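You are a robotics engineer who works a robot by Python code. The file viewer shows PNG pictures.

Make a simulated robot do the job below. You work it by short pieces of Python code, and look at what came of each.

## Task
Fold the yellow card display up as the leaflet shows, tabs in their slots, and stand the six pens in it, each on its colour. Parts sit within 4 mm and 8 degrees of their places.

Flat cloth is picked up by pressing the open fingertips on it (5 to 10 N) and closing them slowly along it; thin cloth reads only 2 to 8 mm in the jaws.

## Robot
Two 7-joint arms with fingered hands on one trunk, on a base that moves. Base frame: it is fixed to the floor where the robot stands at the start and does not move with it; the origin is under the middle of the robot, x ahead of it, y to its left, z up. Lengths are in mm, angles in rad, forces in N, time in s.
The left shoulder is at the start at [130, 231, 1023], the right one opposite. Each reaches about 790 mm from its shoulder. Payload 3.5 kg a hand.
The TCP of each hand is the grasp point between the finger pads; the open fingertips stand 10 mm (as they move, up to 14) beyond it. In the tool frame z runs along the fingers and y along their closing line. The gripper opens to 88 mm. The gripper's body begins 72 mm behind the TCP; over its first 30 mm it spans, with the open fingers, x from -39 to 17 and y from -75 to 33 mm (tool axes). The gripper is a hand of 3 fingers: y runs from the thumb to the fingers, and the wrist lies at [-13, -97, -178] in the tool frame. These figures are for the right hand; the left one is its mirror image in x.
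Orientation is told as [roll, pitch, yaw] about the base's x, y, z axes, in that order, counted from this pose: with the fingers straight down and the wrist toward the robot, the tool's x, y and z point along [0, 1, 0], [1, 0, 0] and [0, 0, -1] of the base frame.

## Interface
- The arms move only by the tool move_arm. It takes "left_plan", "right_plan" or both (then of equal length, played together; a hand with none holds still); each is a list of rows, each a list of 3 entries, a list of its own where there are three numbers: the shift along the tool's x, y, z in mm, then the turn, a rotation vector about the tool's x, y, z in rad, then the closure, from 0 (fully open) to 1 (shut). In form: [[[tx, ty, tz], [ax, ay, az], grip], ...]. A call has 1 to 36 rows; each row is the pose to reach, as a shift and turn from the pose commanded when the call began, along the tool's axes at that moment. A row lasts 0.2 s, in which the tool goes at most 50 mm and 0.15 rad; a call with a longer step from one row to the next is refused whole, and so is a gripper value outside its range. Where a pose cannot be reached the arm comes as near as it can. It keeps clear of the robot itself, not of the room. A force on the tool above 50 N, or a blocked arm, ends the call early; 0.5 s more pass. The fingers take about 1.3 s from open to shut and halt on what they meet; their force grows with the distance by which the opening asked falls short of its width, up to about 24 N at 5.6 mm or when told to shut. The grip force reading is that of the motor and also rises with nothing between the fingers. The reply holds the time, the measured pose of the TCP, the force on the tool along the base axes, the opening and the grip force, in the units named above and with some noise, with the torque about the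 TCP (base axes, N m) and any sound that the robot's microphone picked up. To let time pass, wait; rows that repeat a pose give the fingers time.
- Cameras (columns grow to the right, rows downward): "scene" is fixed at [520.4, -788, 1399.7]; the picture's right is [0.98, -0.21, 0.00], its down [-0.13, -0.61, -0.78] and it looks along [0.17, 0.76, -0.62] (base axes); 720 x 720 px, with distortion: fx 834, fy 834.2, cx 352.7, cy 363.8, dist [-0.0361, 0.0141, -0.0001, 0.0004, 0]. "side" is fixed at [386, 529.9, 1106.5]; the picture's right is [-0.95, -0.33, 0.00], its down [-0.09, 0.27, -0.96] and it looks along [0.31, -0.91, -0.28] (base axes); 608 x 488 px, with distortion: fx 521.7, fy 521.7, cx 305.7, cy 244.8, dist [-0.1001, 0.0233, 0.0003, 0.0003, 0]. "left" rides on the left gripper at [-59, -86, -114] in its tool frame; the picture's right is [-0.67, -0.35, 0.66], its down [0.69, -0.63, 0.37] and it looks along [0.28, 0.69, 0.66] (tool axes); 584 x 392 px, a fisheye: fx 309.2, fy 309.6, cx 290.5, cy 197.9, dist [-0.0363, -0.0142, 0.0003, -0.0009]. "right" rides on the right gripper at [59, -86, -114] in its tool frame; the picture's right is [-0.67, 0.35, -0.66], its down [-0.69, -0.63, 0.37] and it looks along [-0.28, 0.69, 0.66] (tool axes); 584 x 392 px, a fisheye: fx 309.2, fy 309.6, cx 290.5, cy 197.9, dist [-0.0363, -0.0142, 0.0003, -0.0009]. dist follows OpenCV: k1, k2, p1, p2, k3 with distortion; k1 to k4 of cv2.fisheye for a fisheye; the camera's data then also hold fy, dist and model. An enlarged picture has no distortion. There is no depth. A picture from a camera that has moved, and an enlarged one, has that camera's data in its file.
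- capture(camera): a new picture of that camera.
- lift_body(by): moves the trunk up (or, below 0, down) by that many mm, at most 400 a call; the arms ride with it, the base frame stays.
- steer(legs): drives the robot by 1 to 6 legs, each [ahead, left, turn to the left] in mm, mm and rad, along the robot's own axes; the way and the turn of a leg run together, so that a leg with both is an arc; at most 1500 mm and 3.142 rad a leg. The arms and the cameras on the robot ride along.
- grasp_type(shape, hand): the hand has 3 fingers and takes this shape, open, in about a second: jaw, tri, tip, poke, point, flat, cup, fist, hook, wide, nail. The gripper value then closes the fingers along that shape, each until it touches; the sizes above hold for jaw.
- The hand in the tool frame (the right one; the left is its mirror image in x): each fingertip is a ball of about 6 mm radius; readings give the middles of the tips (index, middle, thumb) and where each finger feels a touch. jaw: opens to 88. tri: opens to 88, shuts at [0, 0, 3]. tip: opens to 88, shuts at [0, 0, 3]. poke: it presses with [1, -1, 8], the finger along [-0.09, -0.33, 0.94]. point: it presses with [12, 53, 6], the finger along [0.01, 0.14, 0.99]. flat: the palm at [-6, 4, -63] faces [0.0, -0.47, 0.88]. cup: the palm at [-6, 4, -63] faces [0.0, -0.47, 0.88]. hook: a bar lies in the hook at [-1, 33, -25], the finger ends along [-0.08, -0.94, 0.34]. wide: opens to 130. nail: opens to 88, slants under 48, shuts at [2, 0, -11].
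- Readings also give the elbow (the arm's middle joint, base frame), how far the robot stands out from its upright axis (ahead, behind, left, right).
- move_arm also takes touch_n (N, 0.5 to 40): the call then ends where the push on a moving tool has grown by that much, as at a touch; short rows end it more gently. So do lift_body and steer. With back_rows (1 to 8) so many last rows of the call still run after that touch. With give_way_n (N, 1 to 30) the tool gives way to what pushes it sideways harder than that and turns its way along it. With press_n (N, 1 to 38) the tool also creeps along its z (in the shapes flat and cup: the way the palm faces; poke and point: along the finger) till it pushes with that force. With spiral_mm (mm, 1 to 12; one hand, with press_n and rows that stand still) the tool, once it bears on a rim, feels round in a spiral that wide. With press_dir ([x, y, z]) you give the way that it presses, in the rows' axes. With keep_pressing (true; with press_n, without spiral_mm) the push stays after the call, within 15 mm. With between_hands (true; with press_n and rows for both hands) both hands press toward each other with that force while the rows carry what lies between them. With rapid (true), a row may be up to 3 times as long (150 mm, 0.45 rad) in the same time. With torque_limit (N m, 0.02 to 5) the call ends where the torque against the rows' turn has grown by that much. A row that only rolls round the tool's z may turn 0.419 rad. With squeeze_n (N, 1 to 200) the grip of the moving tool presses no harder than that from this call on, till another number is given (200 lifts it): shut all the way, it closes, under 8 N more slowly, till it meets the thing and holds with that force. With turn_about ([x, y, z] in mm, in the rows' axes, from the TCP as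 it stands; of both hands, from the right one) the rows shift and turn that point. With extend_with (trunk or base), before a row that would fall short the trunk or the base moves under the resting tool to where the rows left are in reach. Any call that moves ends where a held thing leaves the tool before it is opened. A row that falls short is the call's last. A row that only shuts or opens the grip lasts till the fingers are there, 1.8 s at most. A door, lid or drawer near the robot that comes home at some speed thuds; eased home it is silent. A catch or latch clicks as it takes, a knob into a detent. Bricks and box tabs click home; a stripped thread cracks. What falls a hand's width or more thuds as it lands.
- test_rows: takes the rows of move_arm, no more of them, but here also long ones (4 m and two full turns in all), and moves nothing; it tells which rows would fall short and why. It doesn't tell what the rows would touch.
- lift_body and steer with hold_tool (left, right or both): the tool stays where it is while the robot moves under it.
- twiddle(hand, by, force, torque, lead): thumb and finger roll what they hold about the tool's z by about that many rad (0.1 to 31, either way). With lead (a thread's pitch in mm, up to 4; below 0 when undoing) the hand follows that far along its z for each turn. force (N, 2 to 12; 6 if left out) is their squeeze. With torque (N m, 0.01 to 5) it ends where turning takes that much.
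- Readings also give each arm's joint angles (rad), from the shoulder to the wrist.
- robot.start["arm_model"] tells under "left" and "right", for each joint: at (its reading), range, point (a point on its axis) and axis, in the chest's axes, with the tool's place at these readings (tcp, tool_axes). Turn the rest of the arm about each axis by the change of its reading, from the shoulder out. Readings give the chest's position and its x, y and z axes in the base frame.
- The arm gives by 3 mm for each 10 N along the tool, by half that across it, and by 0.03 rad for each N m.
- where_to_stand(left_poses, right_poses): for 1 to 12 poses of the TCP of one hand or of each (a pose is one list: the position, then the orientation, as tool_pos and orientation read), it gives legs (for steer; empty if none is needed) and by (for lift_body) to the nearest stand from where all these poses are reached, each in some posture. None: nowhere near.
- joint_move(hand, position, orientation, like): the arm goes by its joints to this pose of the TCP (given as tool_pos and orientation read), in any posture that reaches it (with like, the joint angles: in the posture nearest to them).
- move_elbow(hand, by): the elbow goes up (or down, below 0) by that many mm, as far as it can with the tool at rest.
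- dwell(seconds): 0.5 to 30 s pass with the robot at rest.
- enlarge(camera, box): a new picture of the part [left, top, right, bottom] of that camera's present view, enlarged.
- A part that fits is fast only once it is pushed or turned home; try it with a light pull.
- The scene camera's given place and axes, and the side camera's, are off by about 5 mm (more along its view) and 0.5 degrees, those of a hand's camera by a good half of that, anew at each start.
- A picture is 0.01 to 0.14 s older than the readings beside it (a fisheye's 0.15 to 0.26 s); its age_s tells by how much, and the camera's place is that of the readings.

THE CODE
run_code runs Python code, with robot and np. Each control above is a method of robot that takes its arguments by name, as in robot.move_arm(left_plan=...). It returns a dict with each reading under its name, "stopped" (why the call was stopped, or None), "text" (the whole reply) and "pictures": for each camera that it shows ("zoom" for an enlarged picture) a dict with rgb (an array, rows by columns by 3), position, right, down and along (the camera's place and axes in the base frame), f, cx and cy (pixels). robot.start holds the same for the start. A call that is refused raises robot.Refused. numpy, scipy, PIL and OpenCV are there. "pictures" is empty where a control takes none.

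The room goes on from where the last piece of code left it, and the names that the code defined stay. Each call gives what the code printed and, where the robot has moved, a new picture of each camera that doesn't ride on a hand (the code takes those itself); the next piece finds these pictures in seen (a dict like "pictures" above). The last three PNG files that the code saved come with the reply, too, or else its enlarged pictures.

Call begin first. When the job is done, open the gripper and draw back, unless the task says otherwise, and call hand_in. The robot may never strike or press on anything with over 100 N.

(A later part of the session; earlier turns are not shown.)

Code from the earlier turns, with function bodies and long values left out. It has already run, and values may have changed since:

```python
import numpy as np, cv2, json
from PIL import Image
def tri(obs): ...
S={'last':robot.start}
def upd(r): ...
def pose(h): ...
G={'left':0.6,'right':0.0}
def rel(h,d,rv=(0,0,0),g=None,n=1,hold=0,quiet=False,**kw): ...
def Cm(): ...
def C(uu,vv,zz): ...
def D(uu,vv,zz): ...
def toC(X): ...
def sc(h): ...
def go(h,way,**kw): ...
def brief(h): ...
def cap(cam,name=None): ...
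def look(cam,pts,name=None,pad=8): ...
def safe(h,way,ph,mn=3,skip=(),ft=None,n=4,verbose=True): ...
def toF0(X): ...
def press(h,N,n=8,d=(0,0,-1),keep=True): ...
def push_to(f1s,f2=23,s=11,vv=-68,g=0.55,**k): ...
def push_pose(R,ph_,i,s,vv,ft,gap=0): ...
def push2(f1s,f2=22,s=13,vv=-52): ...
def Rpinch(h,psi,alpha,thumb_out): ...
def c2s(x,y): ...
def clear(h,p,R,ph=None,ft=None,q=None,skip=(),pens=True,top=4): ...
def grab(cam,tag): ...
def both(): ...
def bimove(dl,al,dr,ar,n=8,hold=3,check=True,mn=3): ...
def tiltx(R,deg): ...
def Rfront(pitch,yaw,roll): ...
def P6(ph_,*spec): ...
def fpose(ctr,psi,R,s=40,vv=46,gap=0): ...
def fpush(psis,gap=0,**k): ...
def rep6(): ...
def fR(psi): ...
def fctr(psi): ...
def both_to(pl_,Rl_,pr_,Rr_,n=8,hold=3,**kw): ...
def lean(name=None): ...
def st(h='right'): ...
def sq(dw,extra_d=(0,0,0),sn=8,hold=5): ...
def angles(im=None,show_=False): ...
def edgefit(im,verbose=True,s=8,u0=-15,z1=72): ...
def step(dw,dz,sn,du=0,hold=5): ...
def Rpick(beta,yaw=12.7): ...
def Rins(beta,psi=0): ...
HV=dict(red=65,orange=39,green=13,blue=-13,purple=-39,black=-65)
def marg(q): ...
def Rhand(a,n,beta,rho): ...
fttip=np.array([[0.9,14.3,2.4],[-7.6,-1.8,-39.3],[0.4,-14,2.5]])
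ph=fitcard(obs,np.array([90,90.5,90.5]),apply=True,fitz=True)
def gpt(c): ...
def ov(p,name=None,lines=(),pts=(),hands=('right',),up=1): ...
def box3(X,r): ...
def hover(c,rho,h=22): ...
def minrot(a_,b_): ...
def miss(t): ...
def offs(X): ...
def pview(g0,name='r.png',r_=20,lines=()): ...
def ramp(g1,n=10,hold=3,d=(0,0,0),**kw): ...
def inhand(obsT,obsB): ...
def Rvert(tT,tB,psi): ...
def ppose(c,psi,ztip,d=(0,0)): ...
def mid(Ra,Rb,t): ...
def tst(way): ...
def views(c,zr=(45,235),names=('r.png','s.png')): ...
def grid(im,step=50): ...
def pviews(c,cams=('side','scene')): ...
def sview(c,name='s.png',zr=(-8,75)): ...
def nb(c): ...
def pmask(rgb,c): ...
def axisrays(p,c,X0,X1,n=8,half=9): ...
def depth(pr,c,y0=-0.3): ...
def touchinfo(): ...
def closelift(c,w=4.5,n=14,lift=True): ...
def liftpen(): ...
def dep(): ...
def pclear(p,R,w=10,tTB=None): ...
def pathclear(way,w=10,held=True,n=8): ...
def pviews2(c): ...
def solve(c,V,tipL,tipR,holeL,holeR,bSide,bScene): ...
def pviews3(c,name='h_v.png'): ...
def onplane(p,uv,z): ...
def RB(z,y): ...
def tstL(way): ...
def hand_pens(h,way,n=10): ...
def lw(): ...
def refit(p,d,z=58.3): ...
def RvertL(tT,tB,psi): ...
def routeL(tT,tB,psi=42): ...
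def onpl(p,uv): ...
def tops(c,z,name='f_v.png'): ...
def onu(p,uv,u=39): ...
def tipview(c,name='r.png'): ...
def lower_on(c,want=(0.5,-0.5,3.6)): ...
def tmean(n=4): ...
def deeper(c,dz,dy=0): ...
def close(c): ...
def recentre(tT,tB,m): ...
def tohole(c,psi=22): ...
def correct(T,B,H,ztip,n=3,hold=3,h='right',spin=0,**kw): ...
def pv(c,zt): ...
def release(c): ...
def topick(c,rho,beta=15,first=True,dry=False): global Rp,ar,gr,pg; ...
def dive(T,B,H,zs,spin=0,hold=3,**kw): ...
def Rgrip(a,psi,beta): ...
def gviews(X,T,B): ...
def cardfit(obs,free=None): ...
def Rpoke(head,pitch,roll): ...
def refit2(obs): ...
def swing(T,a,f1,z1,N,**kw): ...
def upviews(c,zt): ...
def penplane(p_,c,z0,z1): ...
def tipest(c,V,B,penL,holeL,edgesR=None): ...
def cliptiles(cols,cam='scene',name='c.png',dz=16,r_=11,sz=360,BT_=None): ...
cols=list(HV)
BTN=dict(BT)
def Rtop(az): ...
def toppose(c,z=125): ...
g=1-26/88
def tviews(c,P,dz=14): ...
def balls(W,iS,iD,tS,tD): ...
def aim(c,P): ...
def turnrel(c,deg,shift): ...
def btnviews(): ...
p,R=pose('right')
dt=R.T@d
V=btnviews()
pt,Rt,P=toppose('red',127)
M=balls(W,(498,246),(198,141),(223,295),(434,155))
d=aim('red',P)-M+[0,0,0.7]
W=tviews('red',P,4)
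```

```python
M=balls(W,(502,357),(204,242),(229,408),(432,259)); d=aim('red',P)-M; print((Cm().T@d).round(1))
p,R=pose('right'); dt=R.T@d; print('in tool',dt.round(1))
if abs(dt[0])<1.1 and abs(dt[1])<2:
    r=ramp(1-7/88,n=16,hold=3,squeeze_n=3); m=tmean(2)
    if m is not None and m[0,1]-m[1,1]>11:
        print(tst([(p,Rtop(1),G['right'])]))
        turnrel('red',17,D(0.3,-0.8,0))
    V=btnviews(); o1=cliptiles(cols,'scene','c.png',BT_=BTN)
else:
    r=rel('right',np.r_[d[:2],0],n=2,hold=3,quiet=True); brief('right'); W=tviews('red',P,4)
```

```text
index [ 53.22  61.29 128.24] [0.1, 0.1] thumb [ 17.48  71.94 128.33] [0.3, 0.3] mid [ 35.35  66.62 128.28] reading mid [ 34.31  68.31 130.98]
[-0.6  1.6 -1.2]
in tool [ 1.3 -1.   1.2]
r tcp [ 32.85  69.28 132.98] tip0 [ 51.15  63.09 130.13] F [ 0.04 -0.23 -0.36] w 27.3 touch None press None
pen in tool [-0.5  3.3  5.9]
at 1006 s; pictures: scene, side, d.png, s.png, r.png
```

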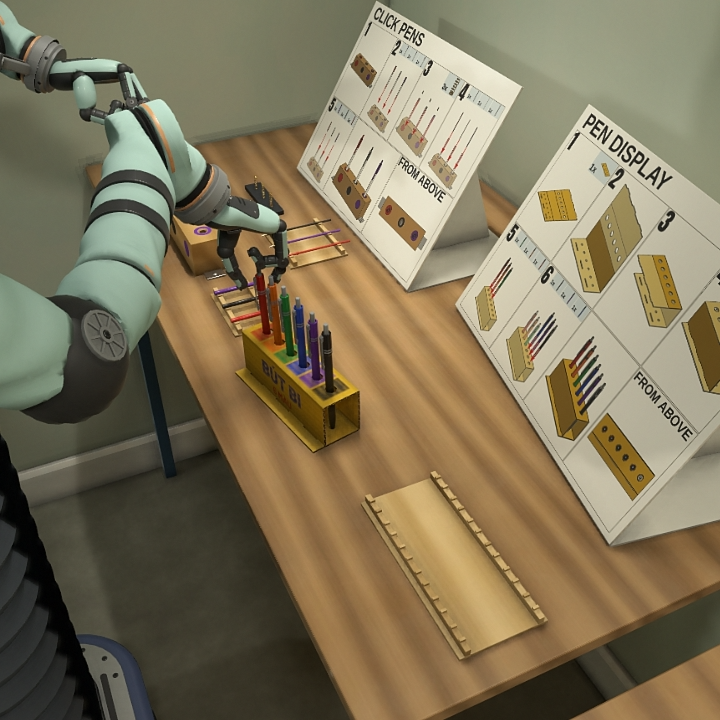

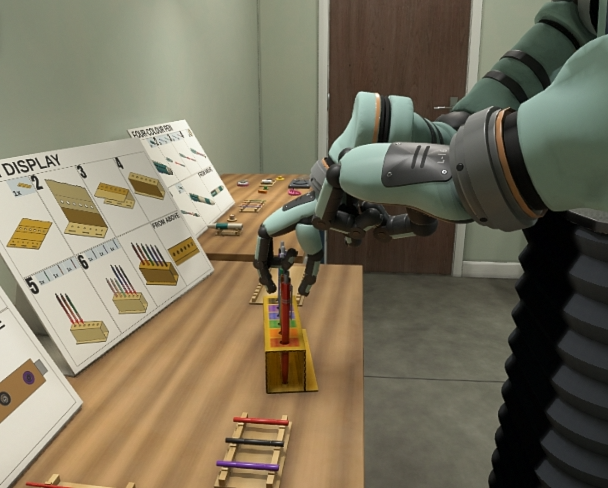

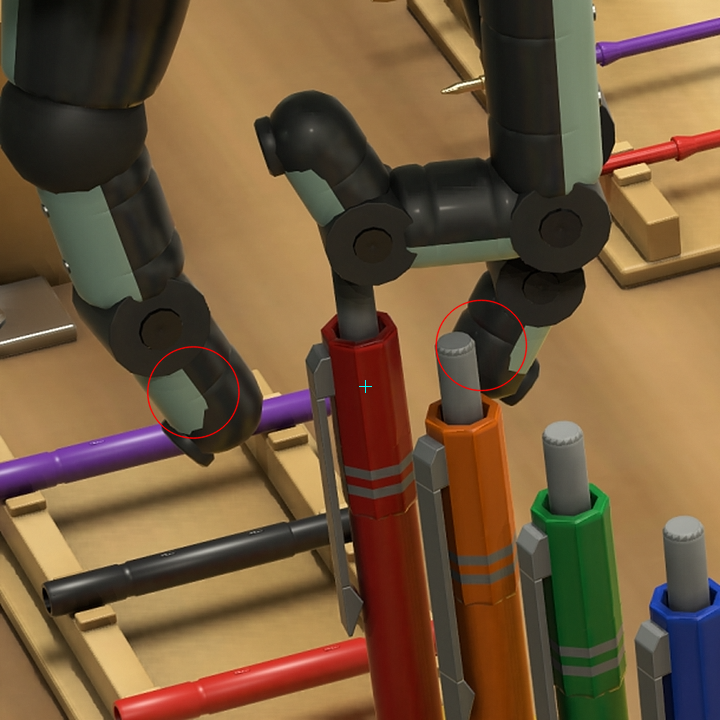

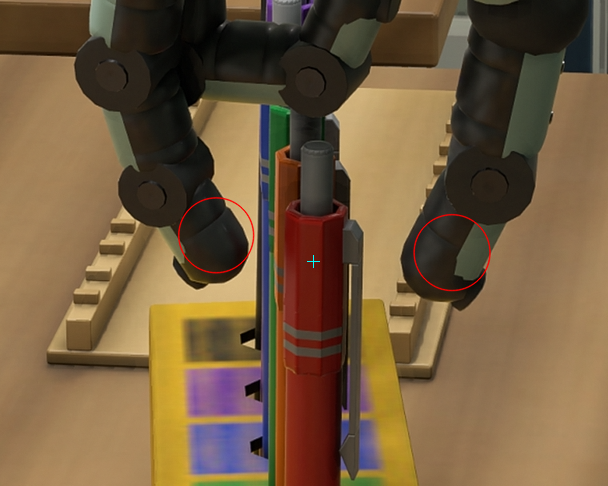

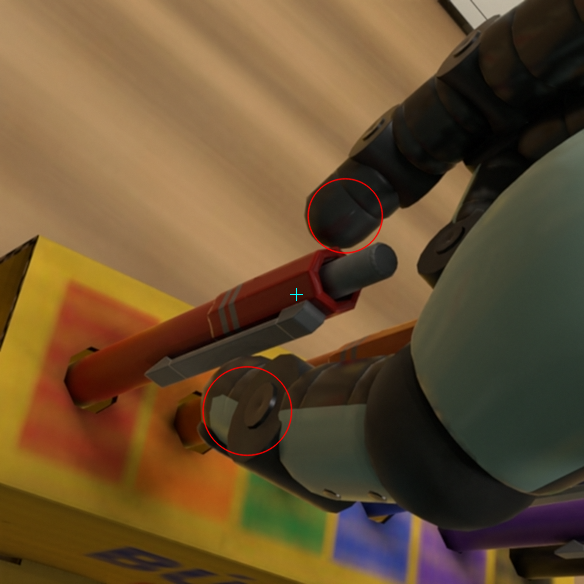

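```python
M=balls(W,(489,358),(211,247),(216,408),(440,264)); d=aim('red',P)-M; print((Cm().T@d).round(1))
p,R=pose('right'); dt=R.T@d; print('in tool',dt.round(1)); t=tst([(p,Rtop(2),G['right']),(p+[0,0,36],Rtop(2),G['right'])]); print(t)
if abs(dt[0])<1.2 and abs(dt[1])<2 and 'short' not in t:
    r=ramp(1-7/88,n=16,hold=3,squeeze_n=3); m=tmean(2)
    if m is not None and m[0,1]-m[1,1]>11: turnrel('red',17,D(1.0,-0.5,0))
    V=btnviews(); o1=cliptiles(cols,'scene','c.png',BT_=BTN)
```

```text
index [ 52.08  62.67 127.85] [0.0, 0.0] thumb [ 16.32  73.4  128.01] [0.3, 0.3] mid [ 34.2   68.04 127.93] reading mid [ 32.71  69.13 130.38]
[ 0.6  0.2 -0.9]
in tool [0.3 0.5 0.9]
every row is in reach
t 1010.8 gf 3.1 r tcp [ 32.85  69.28 132.98] tip0 [ 43.15  67.35 129.91] F [0.15 0.01 0.14] w 12.5 touch [[0.3, 6.7, 2.1], None, [-0.3, -6.2, 2.0]] press None
    [1.2, 10.4, 3.1] [-0.3, -10.8, 2.1]
touch mean [[-0.5, 5.6, 2.9], [0.0, -5.8, 1.8]] z 2.38 sep 11.3 balls [1.2, 10.4, 3.1] [-0.3, -10.8, 2.1] w 12.5 gf 2.9
r tcp [ 34.94  70.54 132.78] tip0 [ 45.34  71.76 129.69] F [ 0.25 -0.2  -0.02] w 12.5 touch [[-0.1, 5.8, 2.8], None, [-0.1, -6.0, 1.7]] press None
t 1017.5 gf 0.1 r tcp [ 34.85  70.58 132.78] tip0 [ 52.94  70.28 130.44] F [-0.07 -0.22  0.17] w 27.0 touch None press None
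    [-0.3, 18.1, 2.3] [-0.1, -18.9, 2.2]
r tcp [ 34.16  69.03 168.58] tip0 [ 52.26  68.73 166.24] F [-0.11 -0.29 -0.06] w 27.0 touch None press None
{'red': np.float64(-26.9), 'orange': np.float64(-27.9), 'green': np.float64(-28.8), 'blue': np.float64(-30.1), 'purple': np.float64(-31.4), 'black': np.float64(-32.2)} 16.363636363636363
at 1019 s; pictures: scene, side, f_v.png, c.png
```

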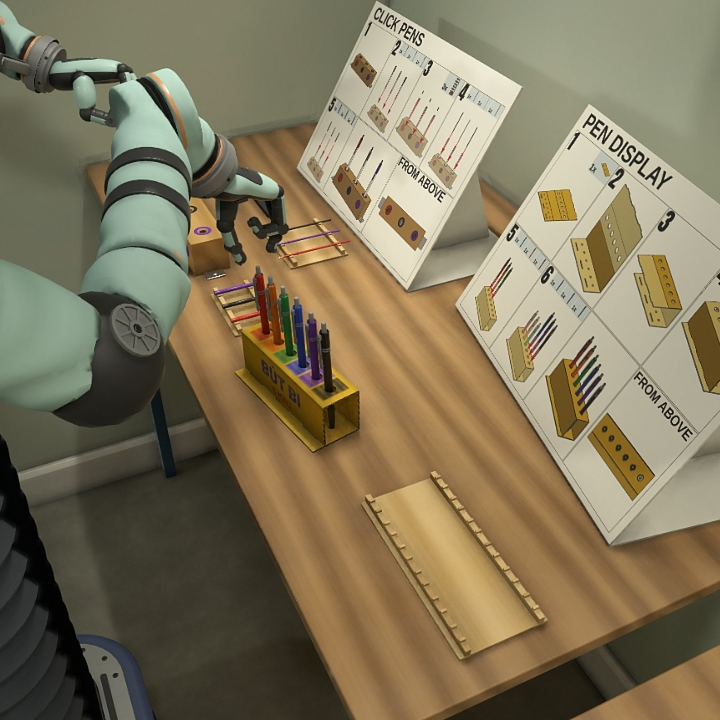

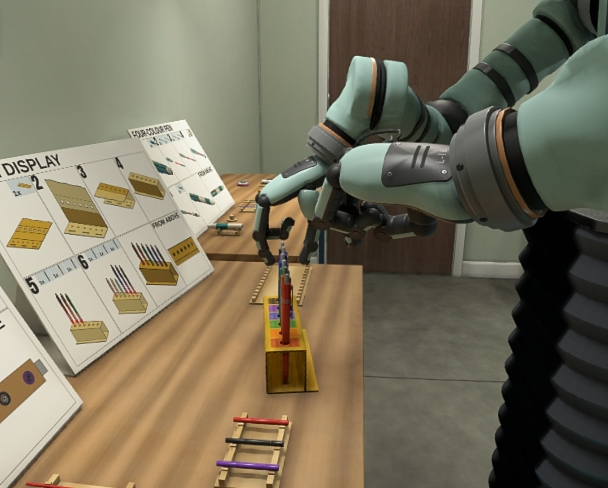

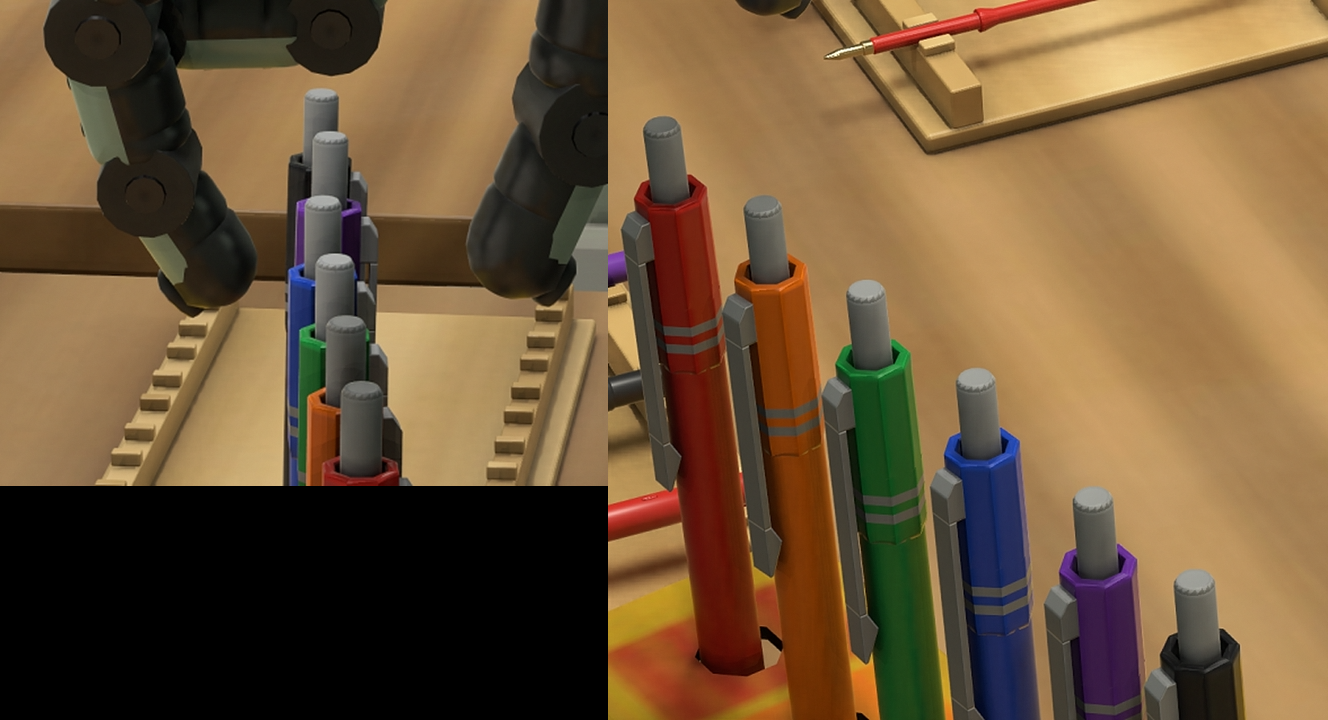

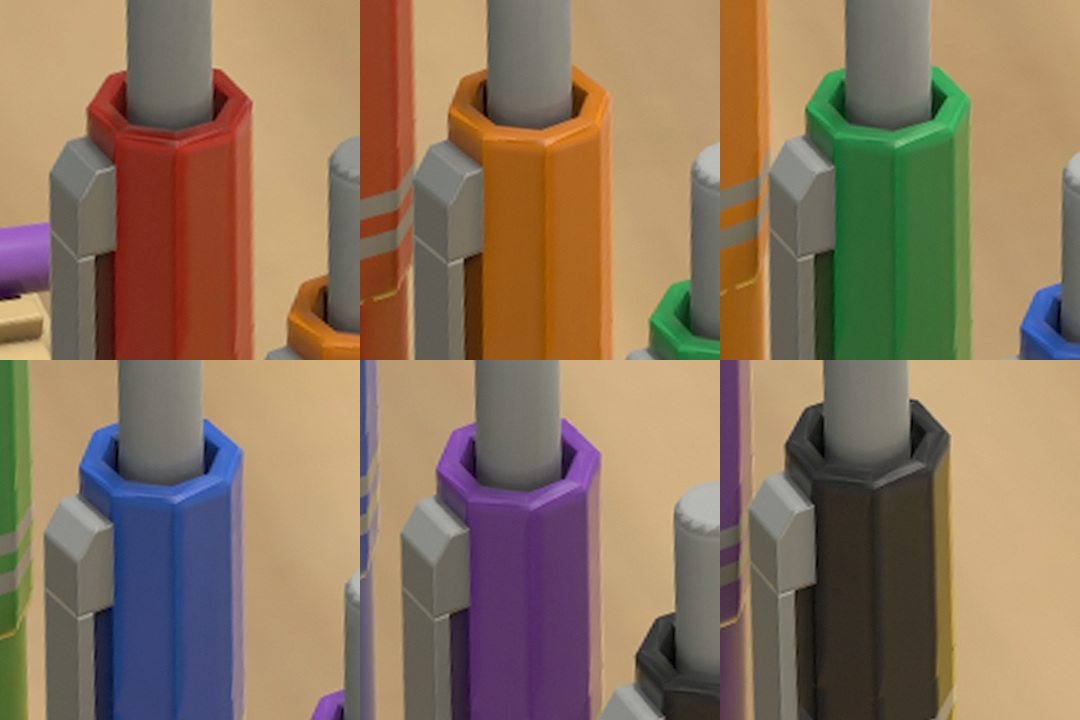

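```python
p,R=pose('right'); way=[(p+[0,0,50],R,g),(C(-10,-120,250),Rtop(-5),0.4),(C(-30,-260,250),Rtop(-5),0.0)]
t=tst(way); ok=safe('right',way,ph,ft=fttip); print(t,hand_pens('right',way))
if ok and 'short' not in t: go('right',way,vmax=25,hold=3,quiet=True); brief('right')
r=upd(robot.grasp_type(shape='jaw',hand='left')); G['left']=0.0; brief('left')
r=upd(robot.dwell(seconds=4)); print(r['left_grip_width'],r['right_grip_width'],r['stopped'])
psn=look('scene',box3(C(39,0,70),68),'d.png'); V=btnviews()
im=lean('p.png'); print(edgefit(im))
```

```text
worst ('indextip/p2', 114.0) q [ 0.46  0.8  -0.26  2.04  1.23 -1.82  1.11]
every row is in reach (np.float64(16.3), 'indextip', 'red')
r tcp [ -31.15 -259.29  249.18] tip0 [  17.79 -263.28  247.08] F [-0.1  -0.36 -0.39] w 88.0 touch None press None
l tcp [ -5.05 271.59 247.08] tip0 [ 34.81 256.41 262.12] F [-0.33  0.25 -0.1 ] w 78.7 touch None press None
87.5 88.0 None
front u 15.5 lean 0.5 | back u 61.3 lean -0.1 | base z 2.6 tilt 0.3 | top z 58.1 tilt -0.5 => rel front 0.8 back 0.2 top -0.8
(np.float64(0.8000000000000081), np.float64(0.20000000000000928), np.float64(0.3000000000000048))
at 1028 s; pictures: scene, side, d.png, f_v.png, p.png
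```

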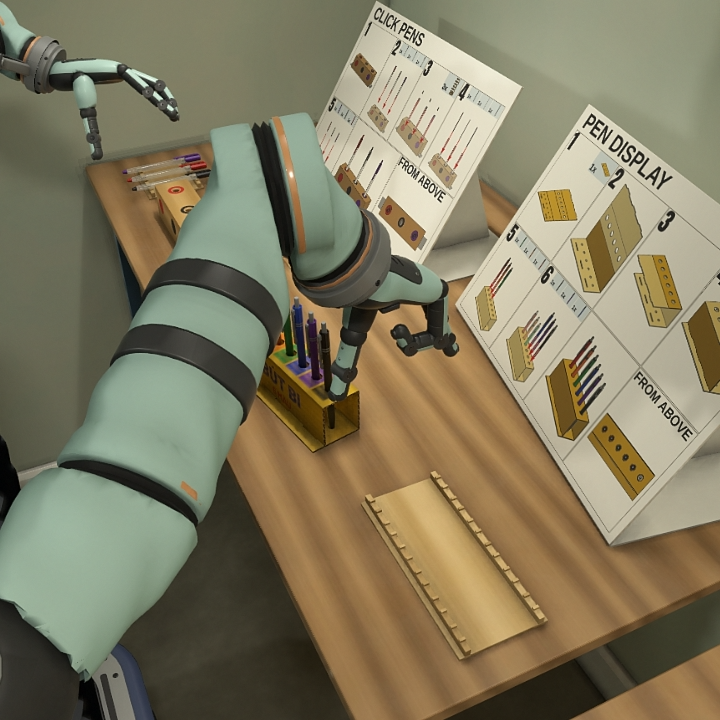

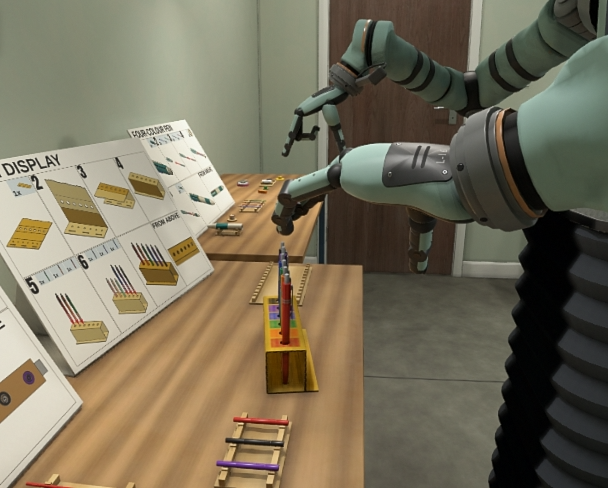

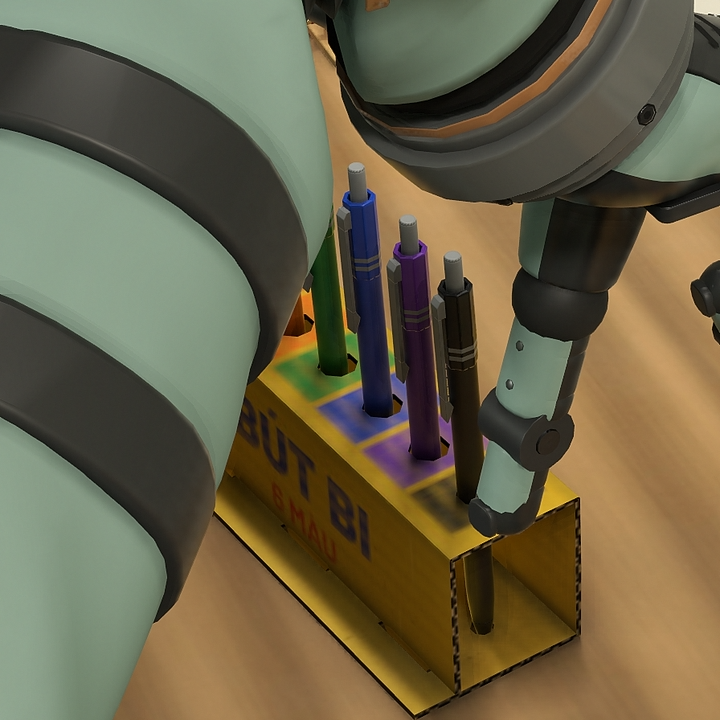

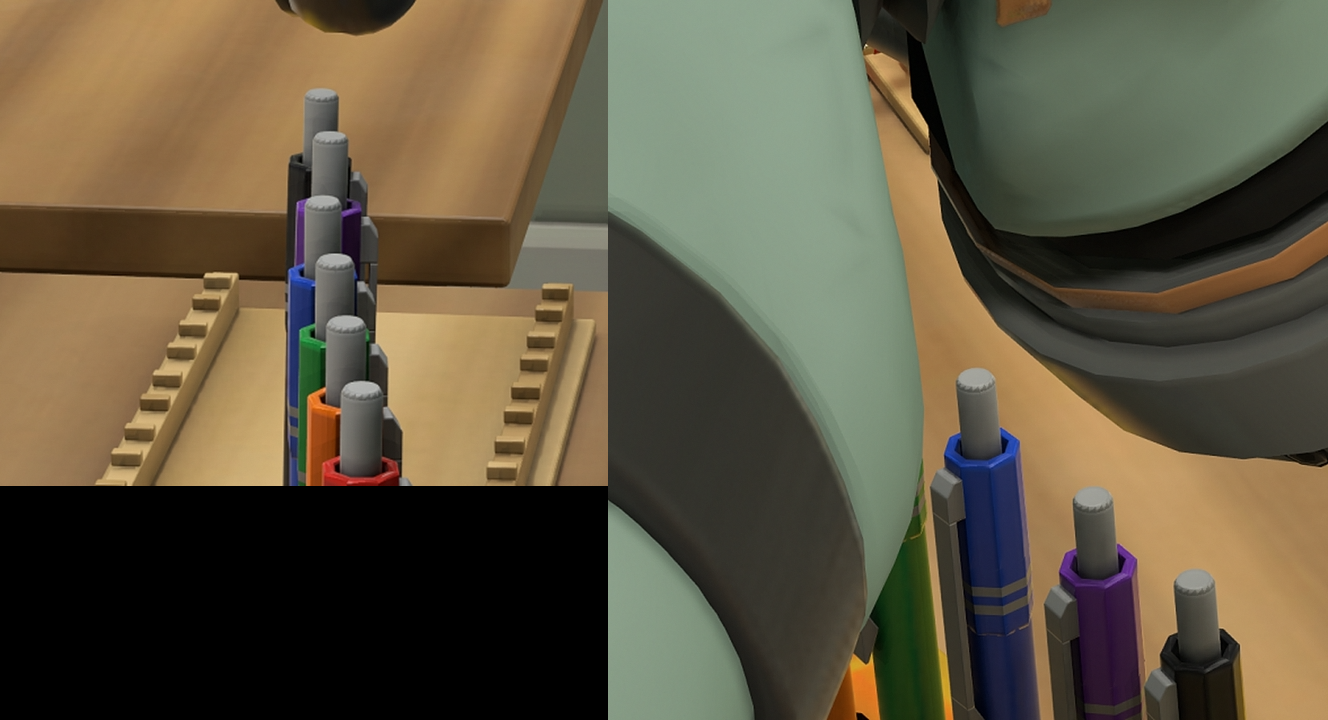

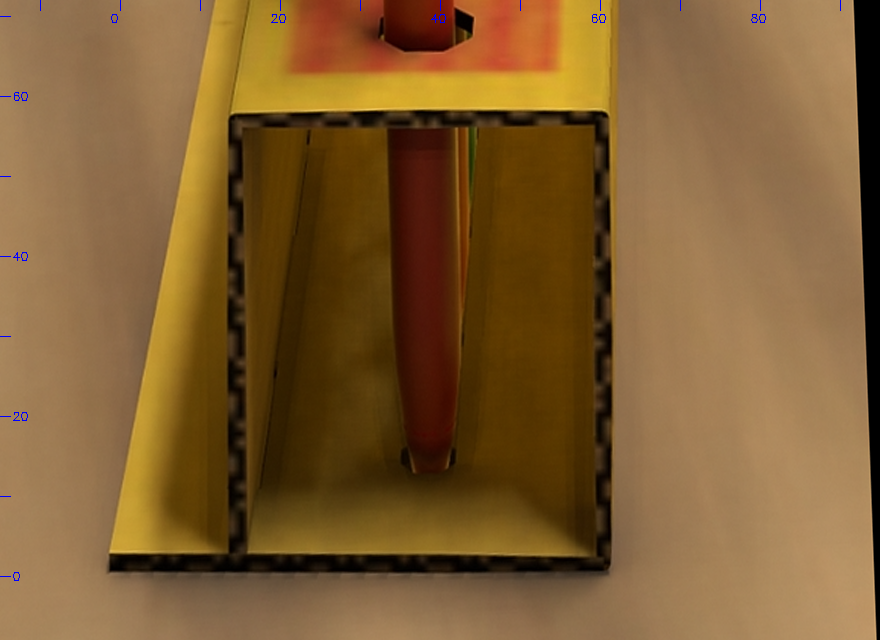

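```python
p,R=pose('right'); way=[(C(-60,-330,140),Rtop(-15),0.0)]
t=tst(way); ok=safe('right',way,ph,ft=np.array(S['last']['right_fingertips'])); print(t)
if ok and 'short' not in t: go('right',way,vmax=25,hold=3,quiet=True); sc('right')
psn=look('scene',box3(C(39,0,70),68),'d.png'); V=btnviews()
pr=look('right',np.r_[box3(C(31,-85,28),36)],'r.png',pad=2)
```

```text
worst ('indextip/pens', 106.0) q [ 0.25  0.93 -0.38  1.9   0.92 -1.33  1.08]
every row is in reach
right tcp [ -59.7  -329.86  138.08] tips [[-12.1, -342.1, 136.1], [-64.2, -336.0, 177.1], [-108.5, -317.2, 136.7]] F [-0.05  0.19 -0.23] q [0.237, 0.942, -0.375, 1.916, 0.918, -1.332, 1.08] elb [-432.29 -400.87  311.98]
at 1030 s; pictures: scene, side, d.png, f_v.png, r.png
```

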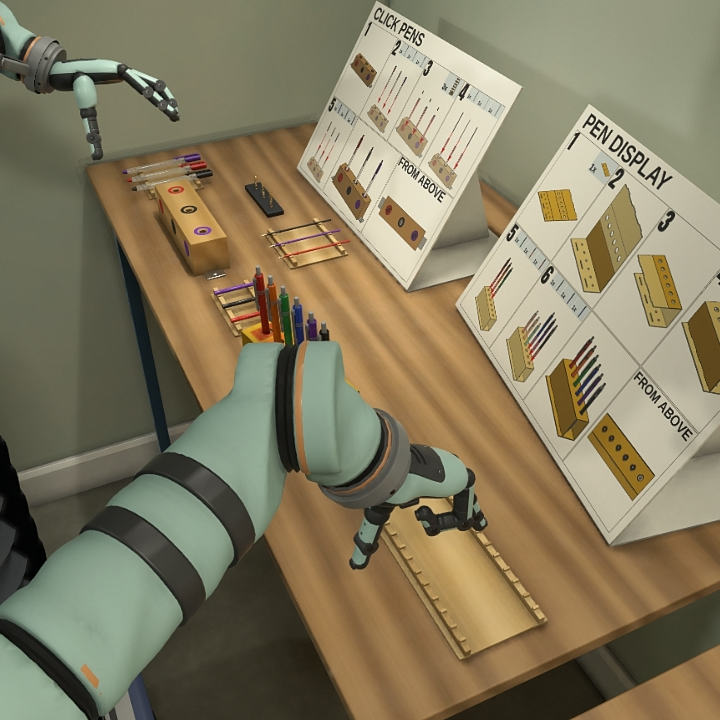

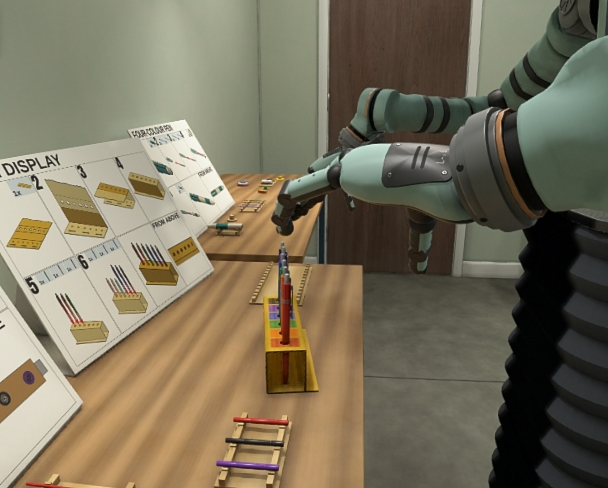

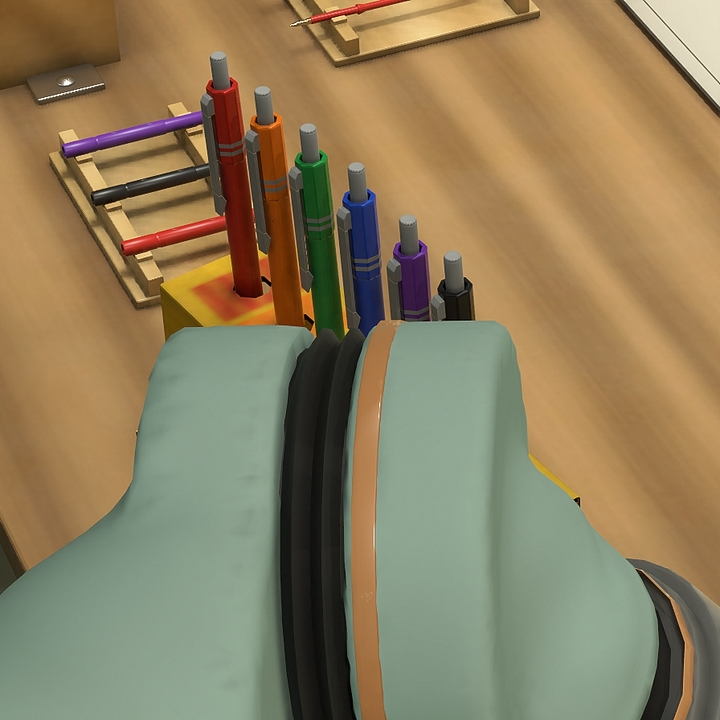

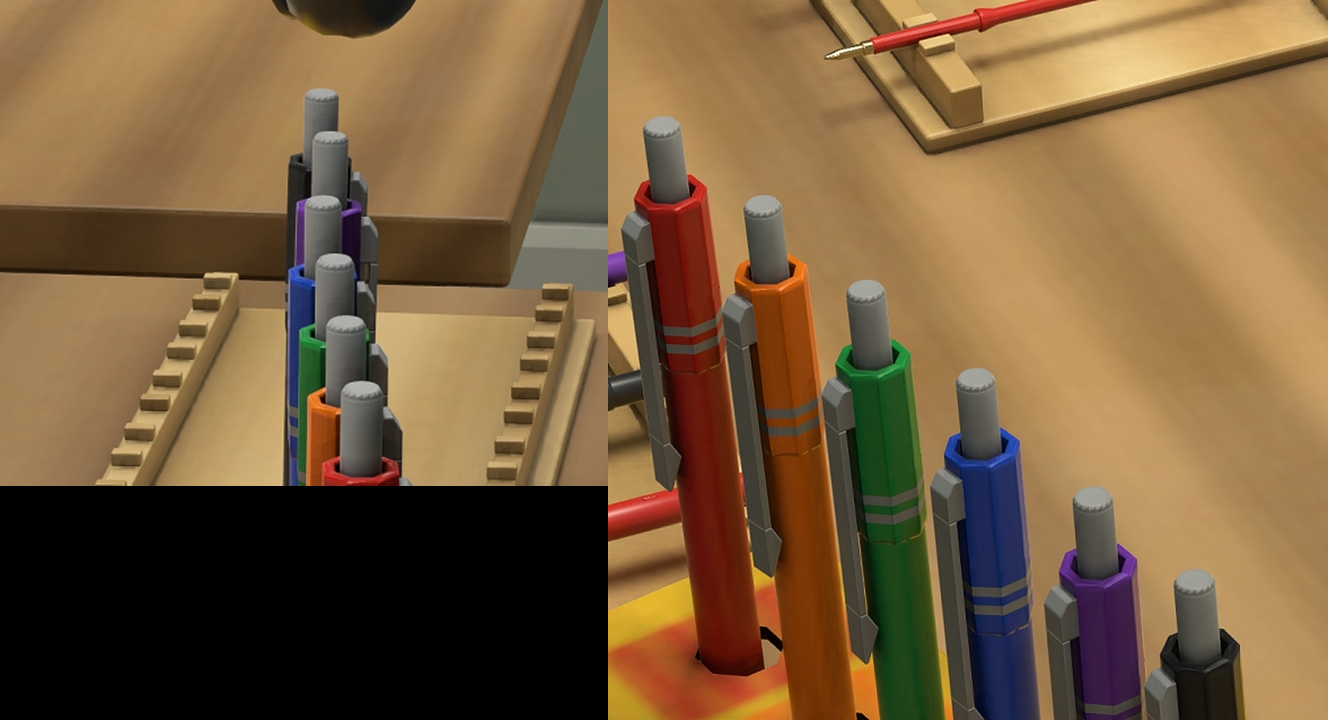

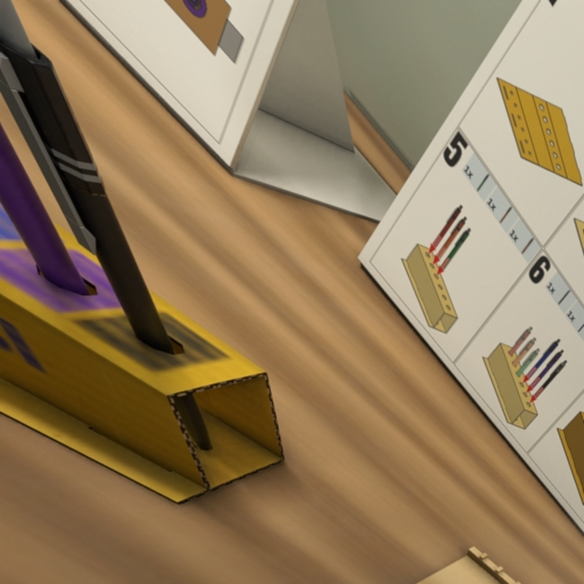

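```python
for c,s_,n_ in [('red',(361,388),(661,125)),('orange',(345,323),(762,205)),('green',(334,260),(865,290)),('blue',(323,202),(975,378)),('purple',(330,137),(1093,498)),('black',(321,95),(1194,581))]:
    B,rB=tri([(V['side'],s_),(V['scene'],(n_[0]-608,n_[1]))]); b=toC(B); print(c,b,rB,'lean %.1f'%np.degrees(np.hypot(b[0]-38.4,b[1]-HV[c]-0.4)/146))
print('display centre in first frame',toF0(C(31,0,0)).round(1))
now=cap('scene')['rgb']; Image.fromarray(np.hstack([robot.start['pictures']['scene']['rgb'],now])).save('cmp.png')
pl=look('left',np.r_[box3(C(31,70,30),35),box3(C(31,-70,30),35),box3(C(39,65,140),10)],'l.png',pad=2)
```

```text
red [ 34.8   68.78 146.64] [0.2, 0.2] lean 1.9
orange [ 35.51  43.48 146.53] [0.2, 0.2] lean 2.0
green [ 35.66  17.61 146.61] [0.2, 0.2] lean 2.0
blue [ 36.03  -8.46 146.64] [0.3, 0.3] lean 1.9
purple [ 33.52 -39.93 146.6 ] [0.2, 0.2] lean 2.0
black [ 33.82 -62.2  146.52] [0.2, 0.2] lean 2.0
display centre in first frame [38.5  5.2 -0.8]
at 1030 s; pictures: cmp.png, l.png
```

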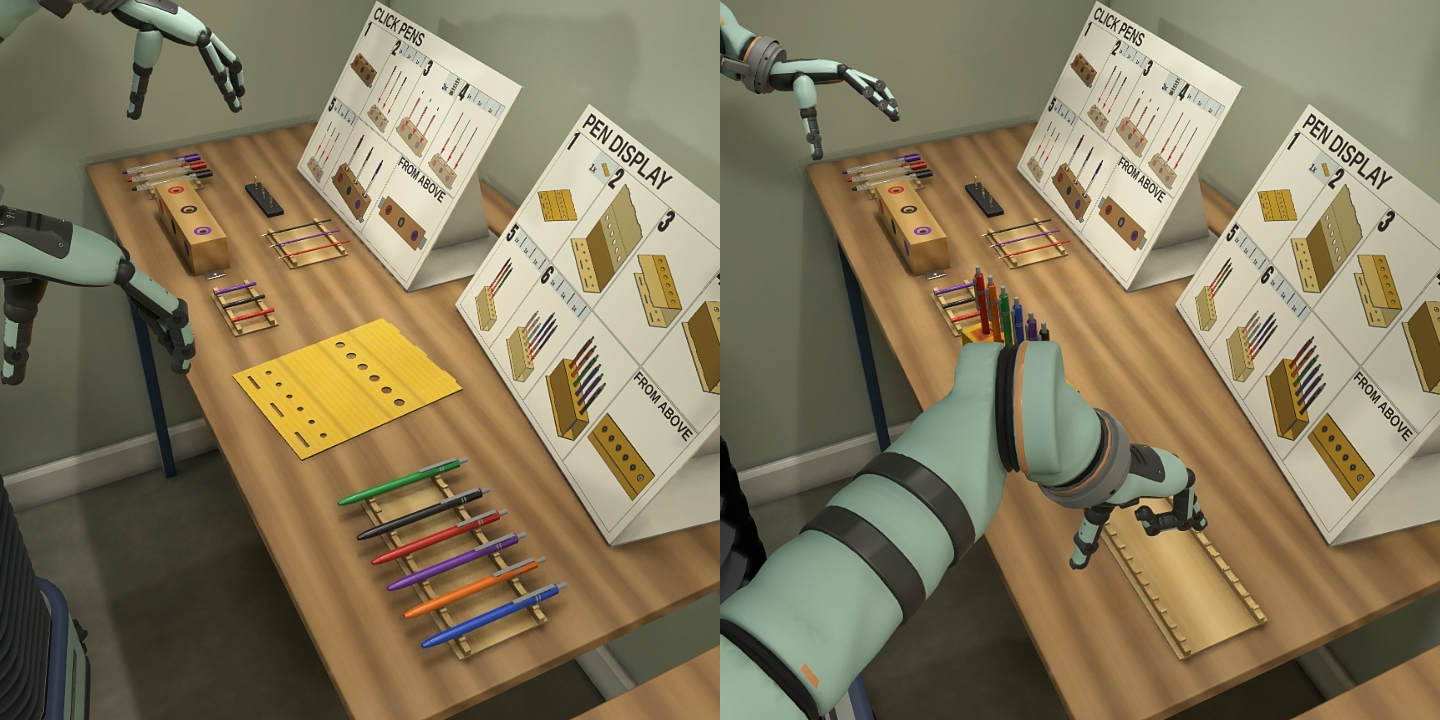

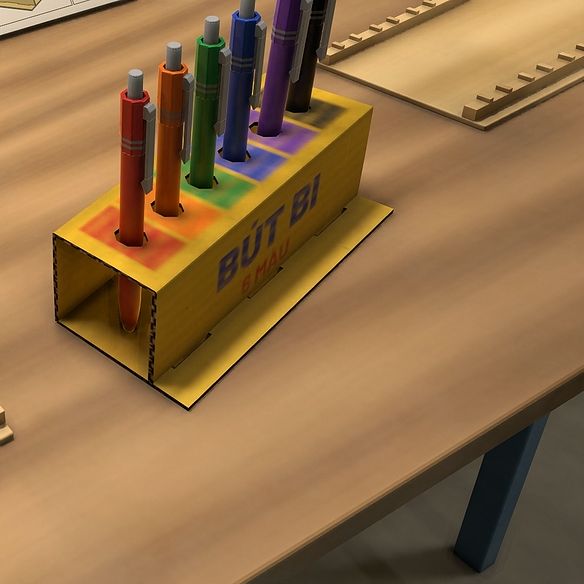

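Request:
hand_in()

```text
Handed in.
```

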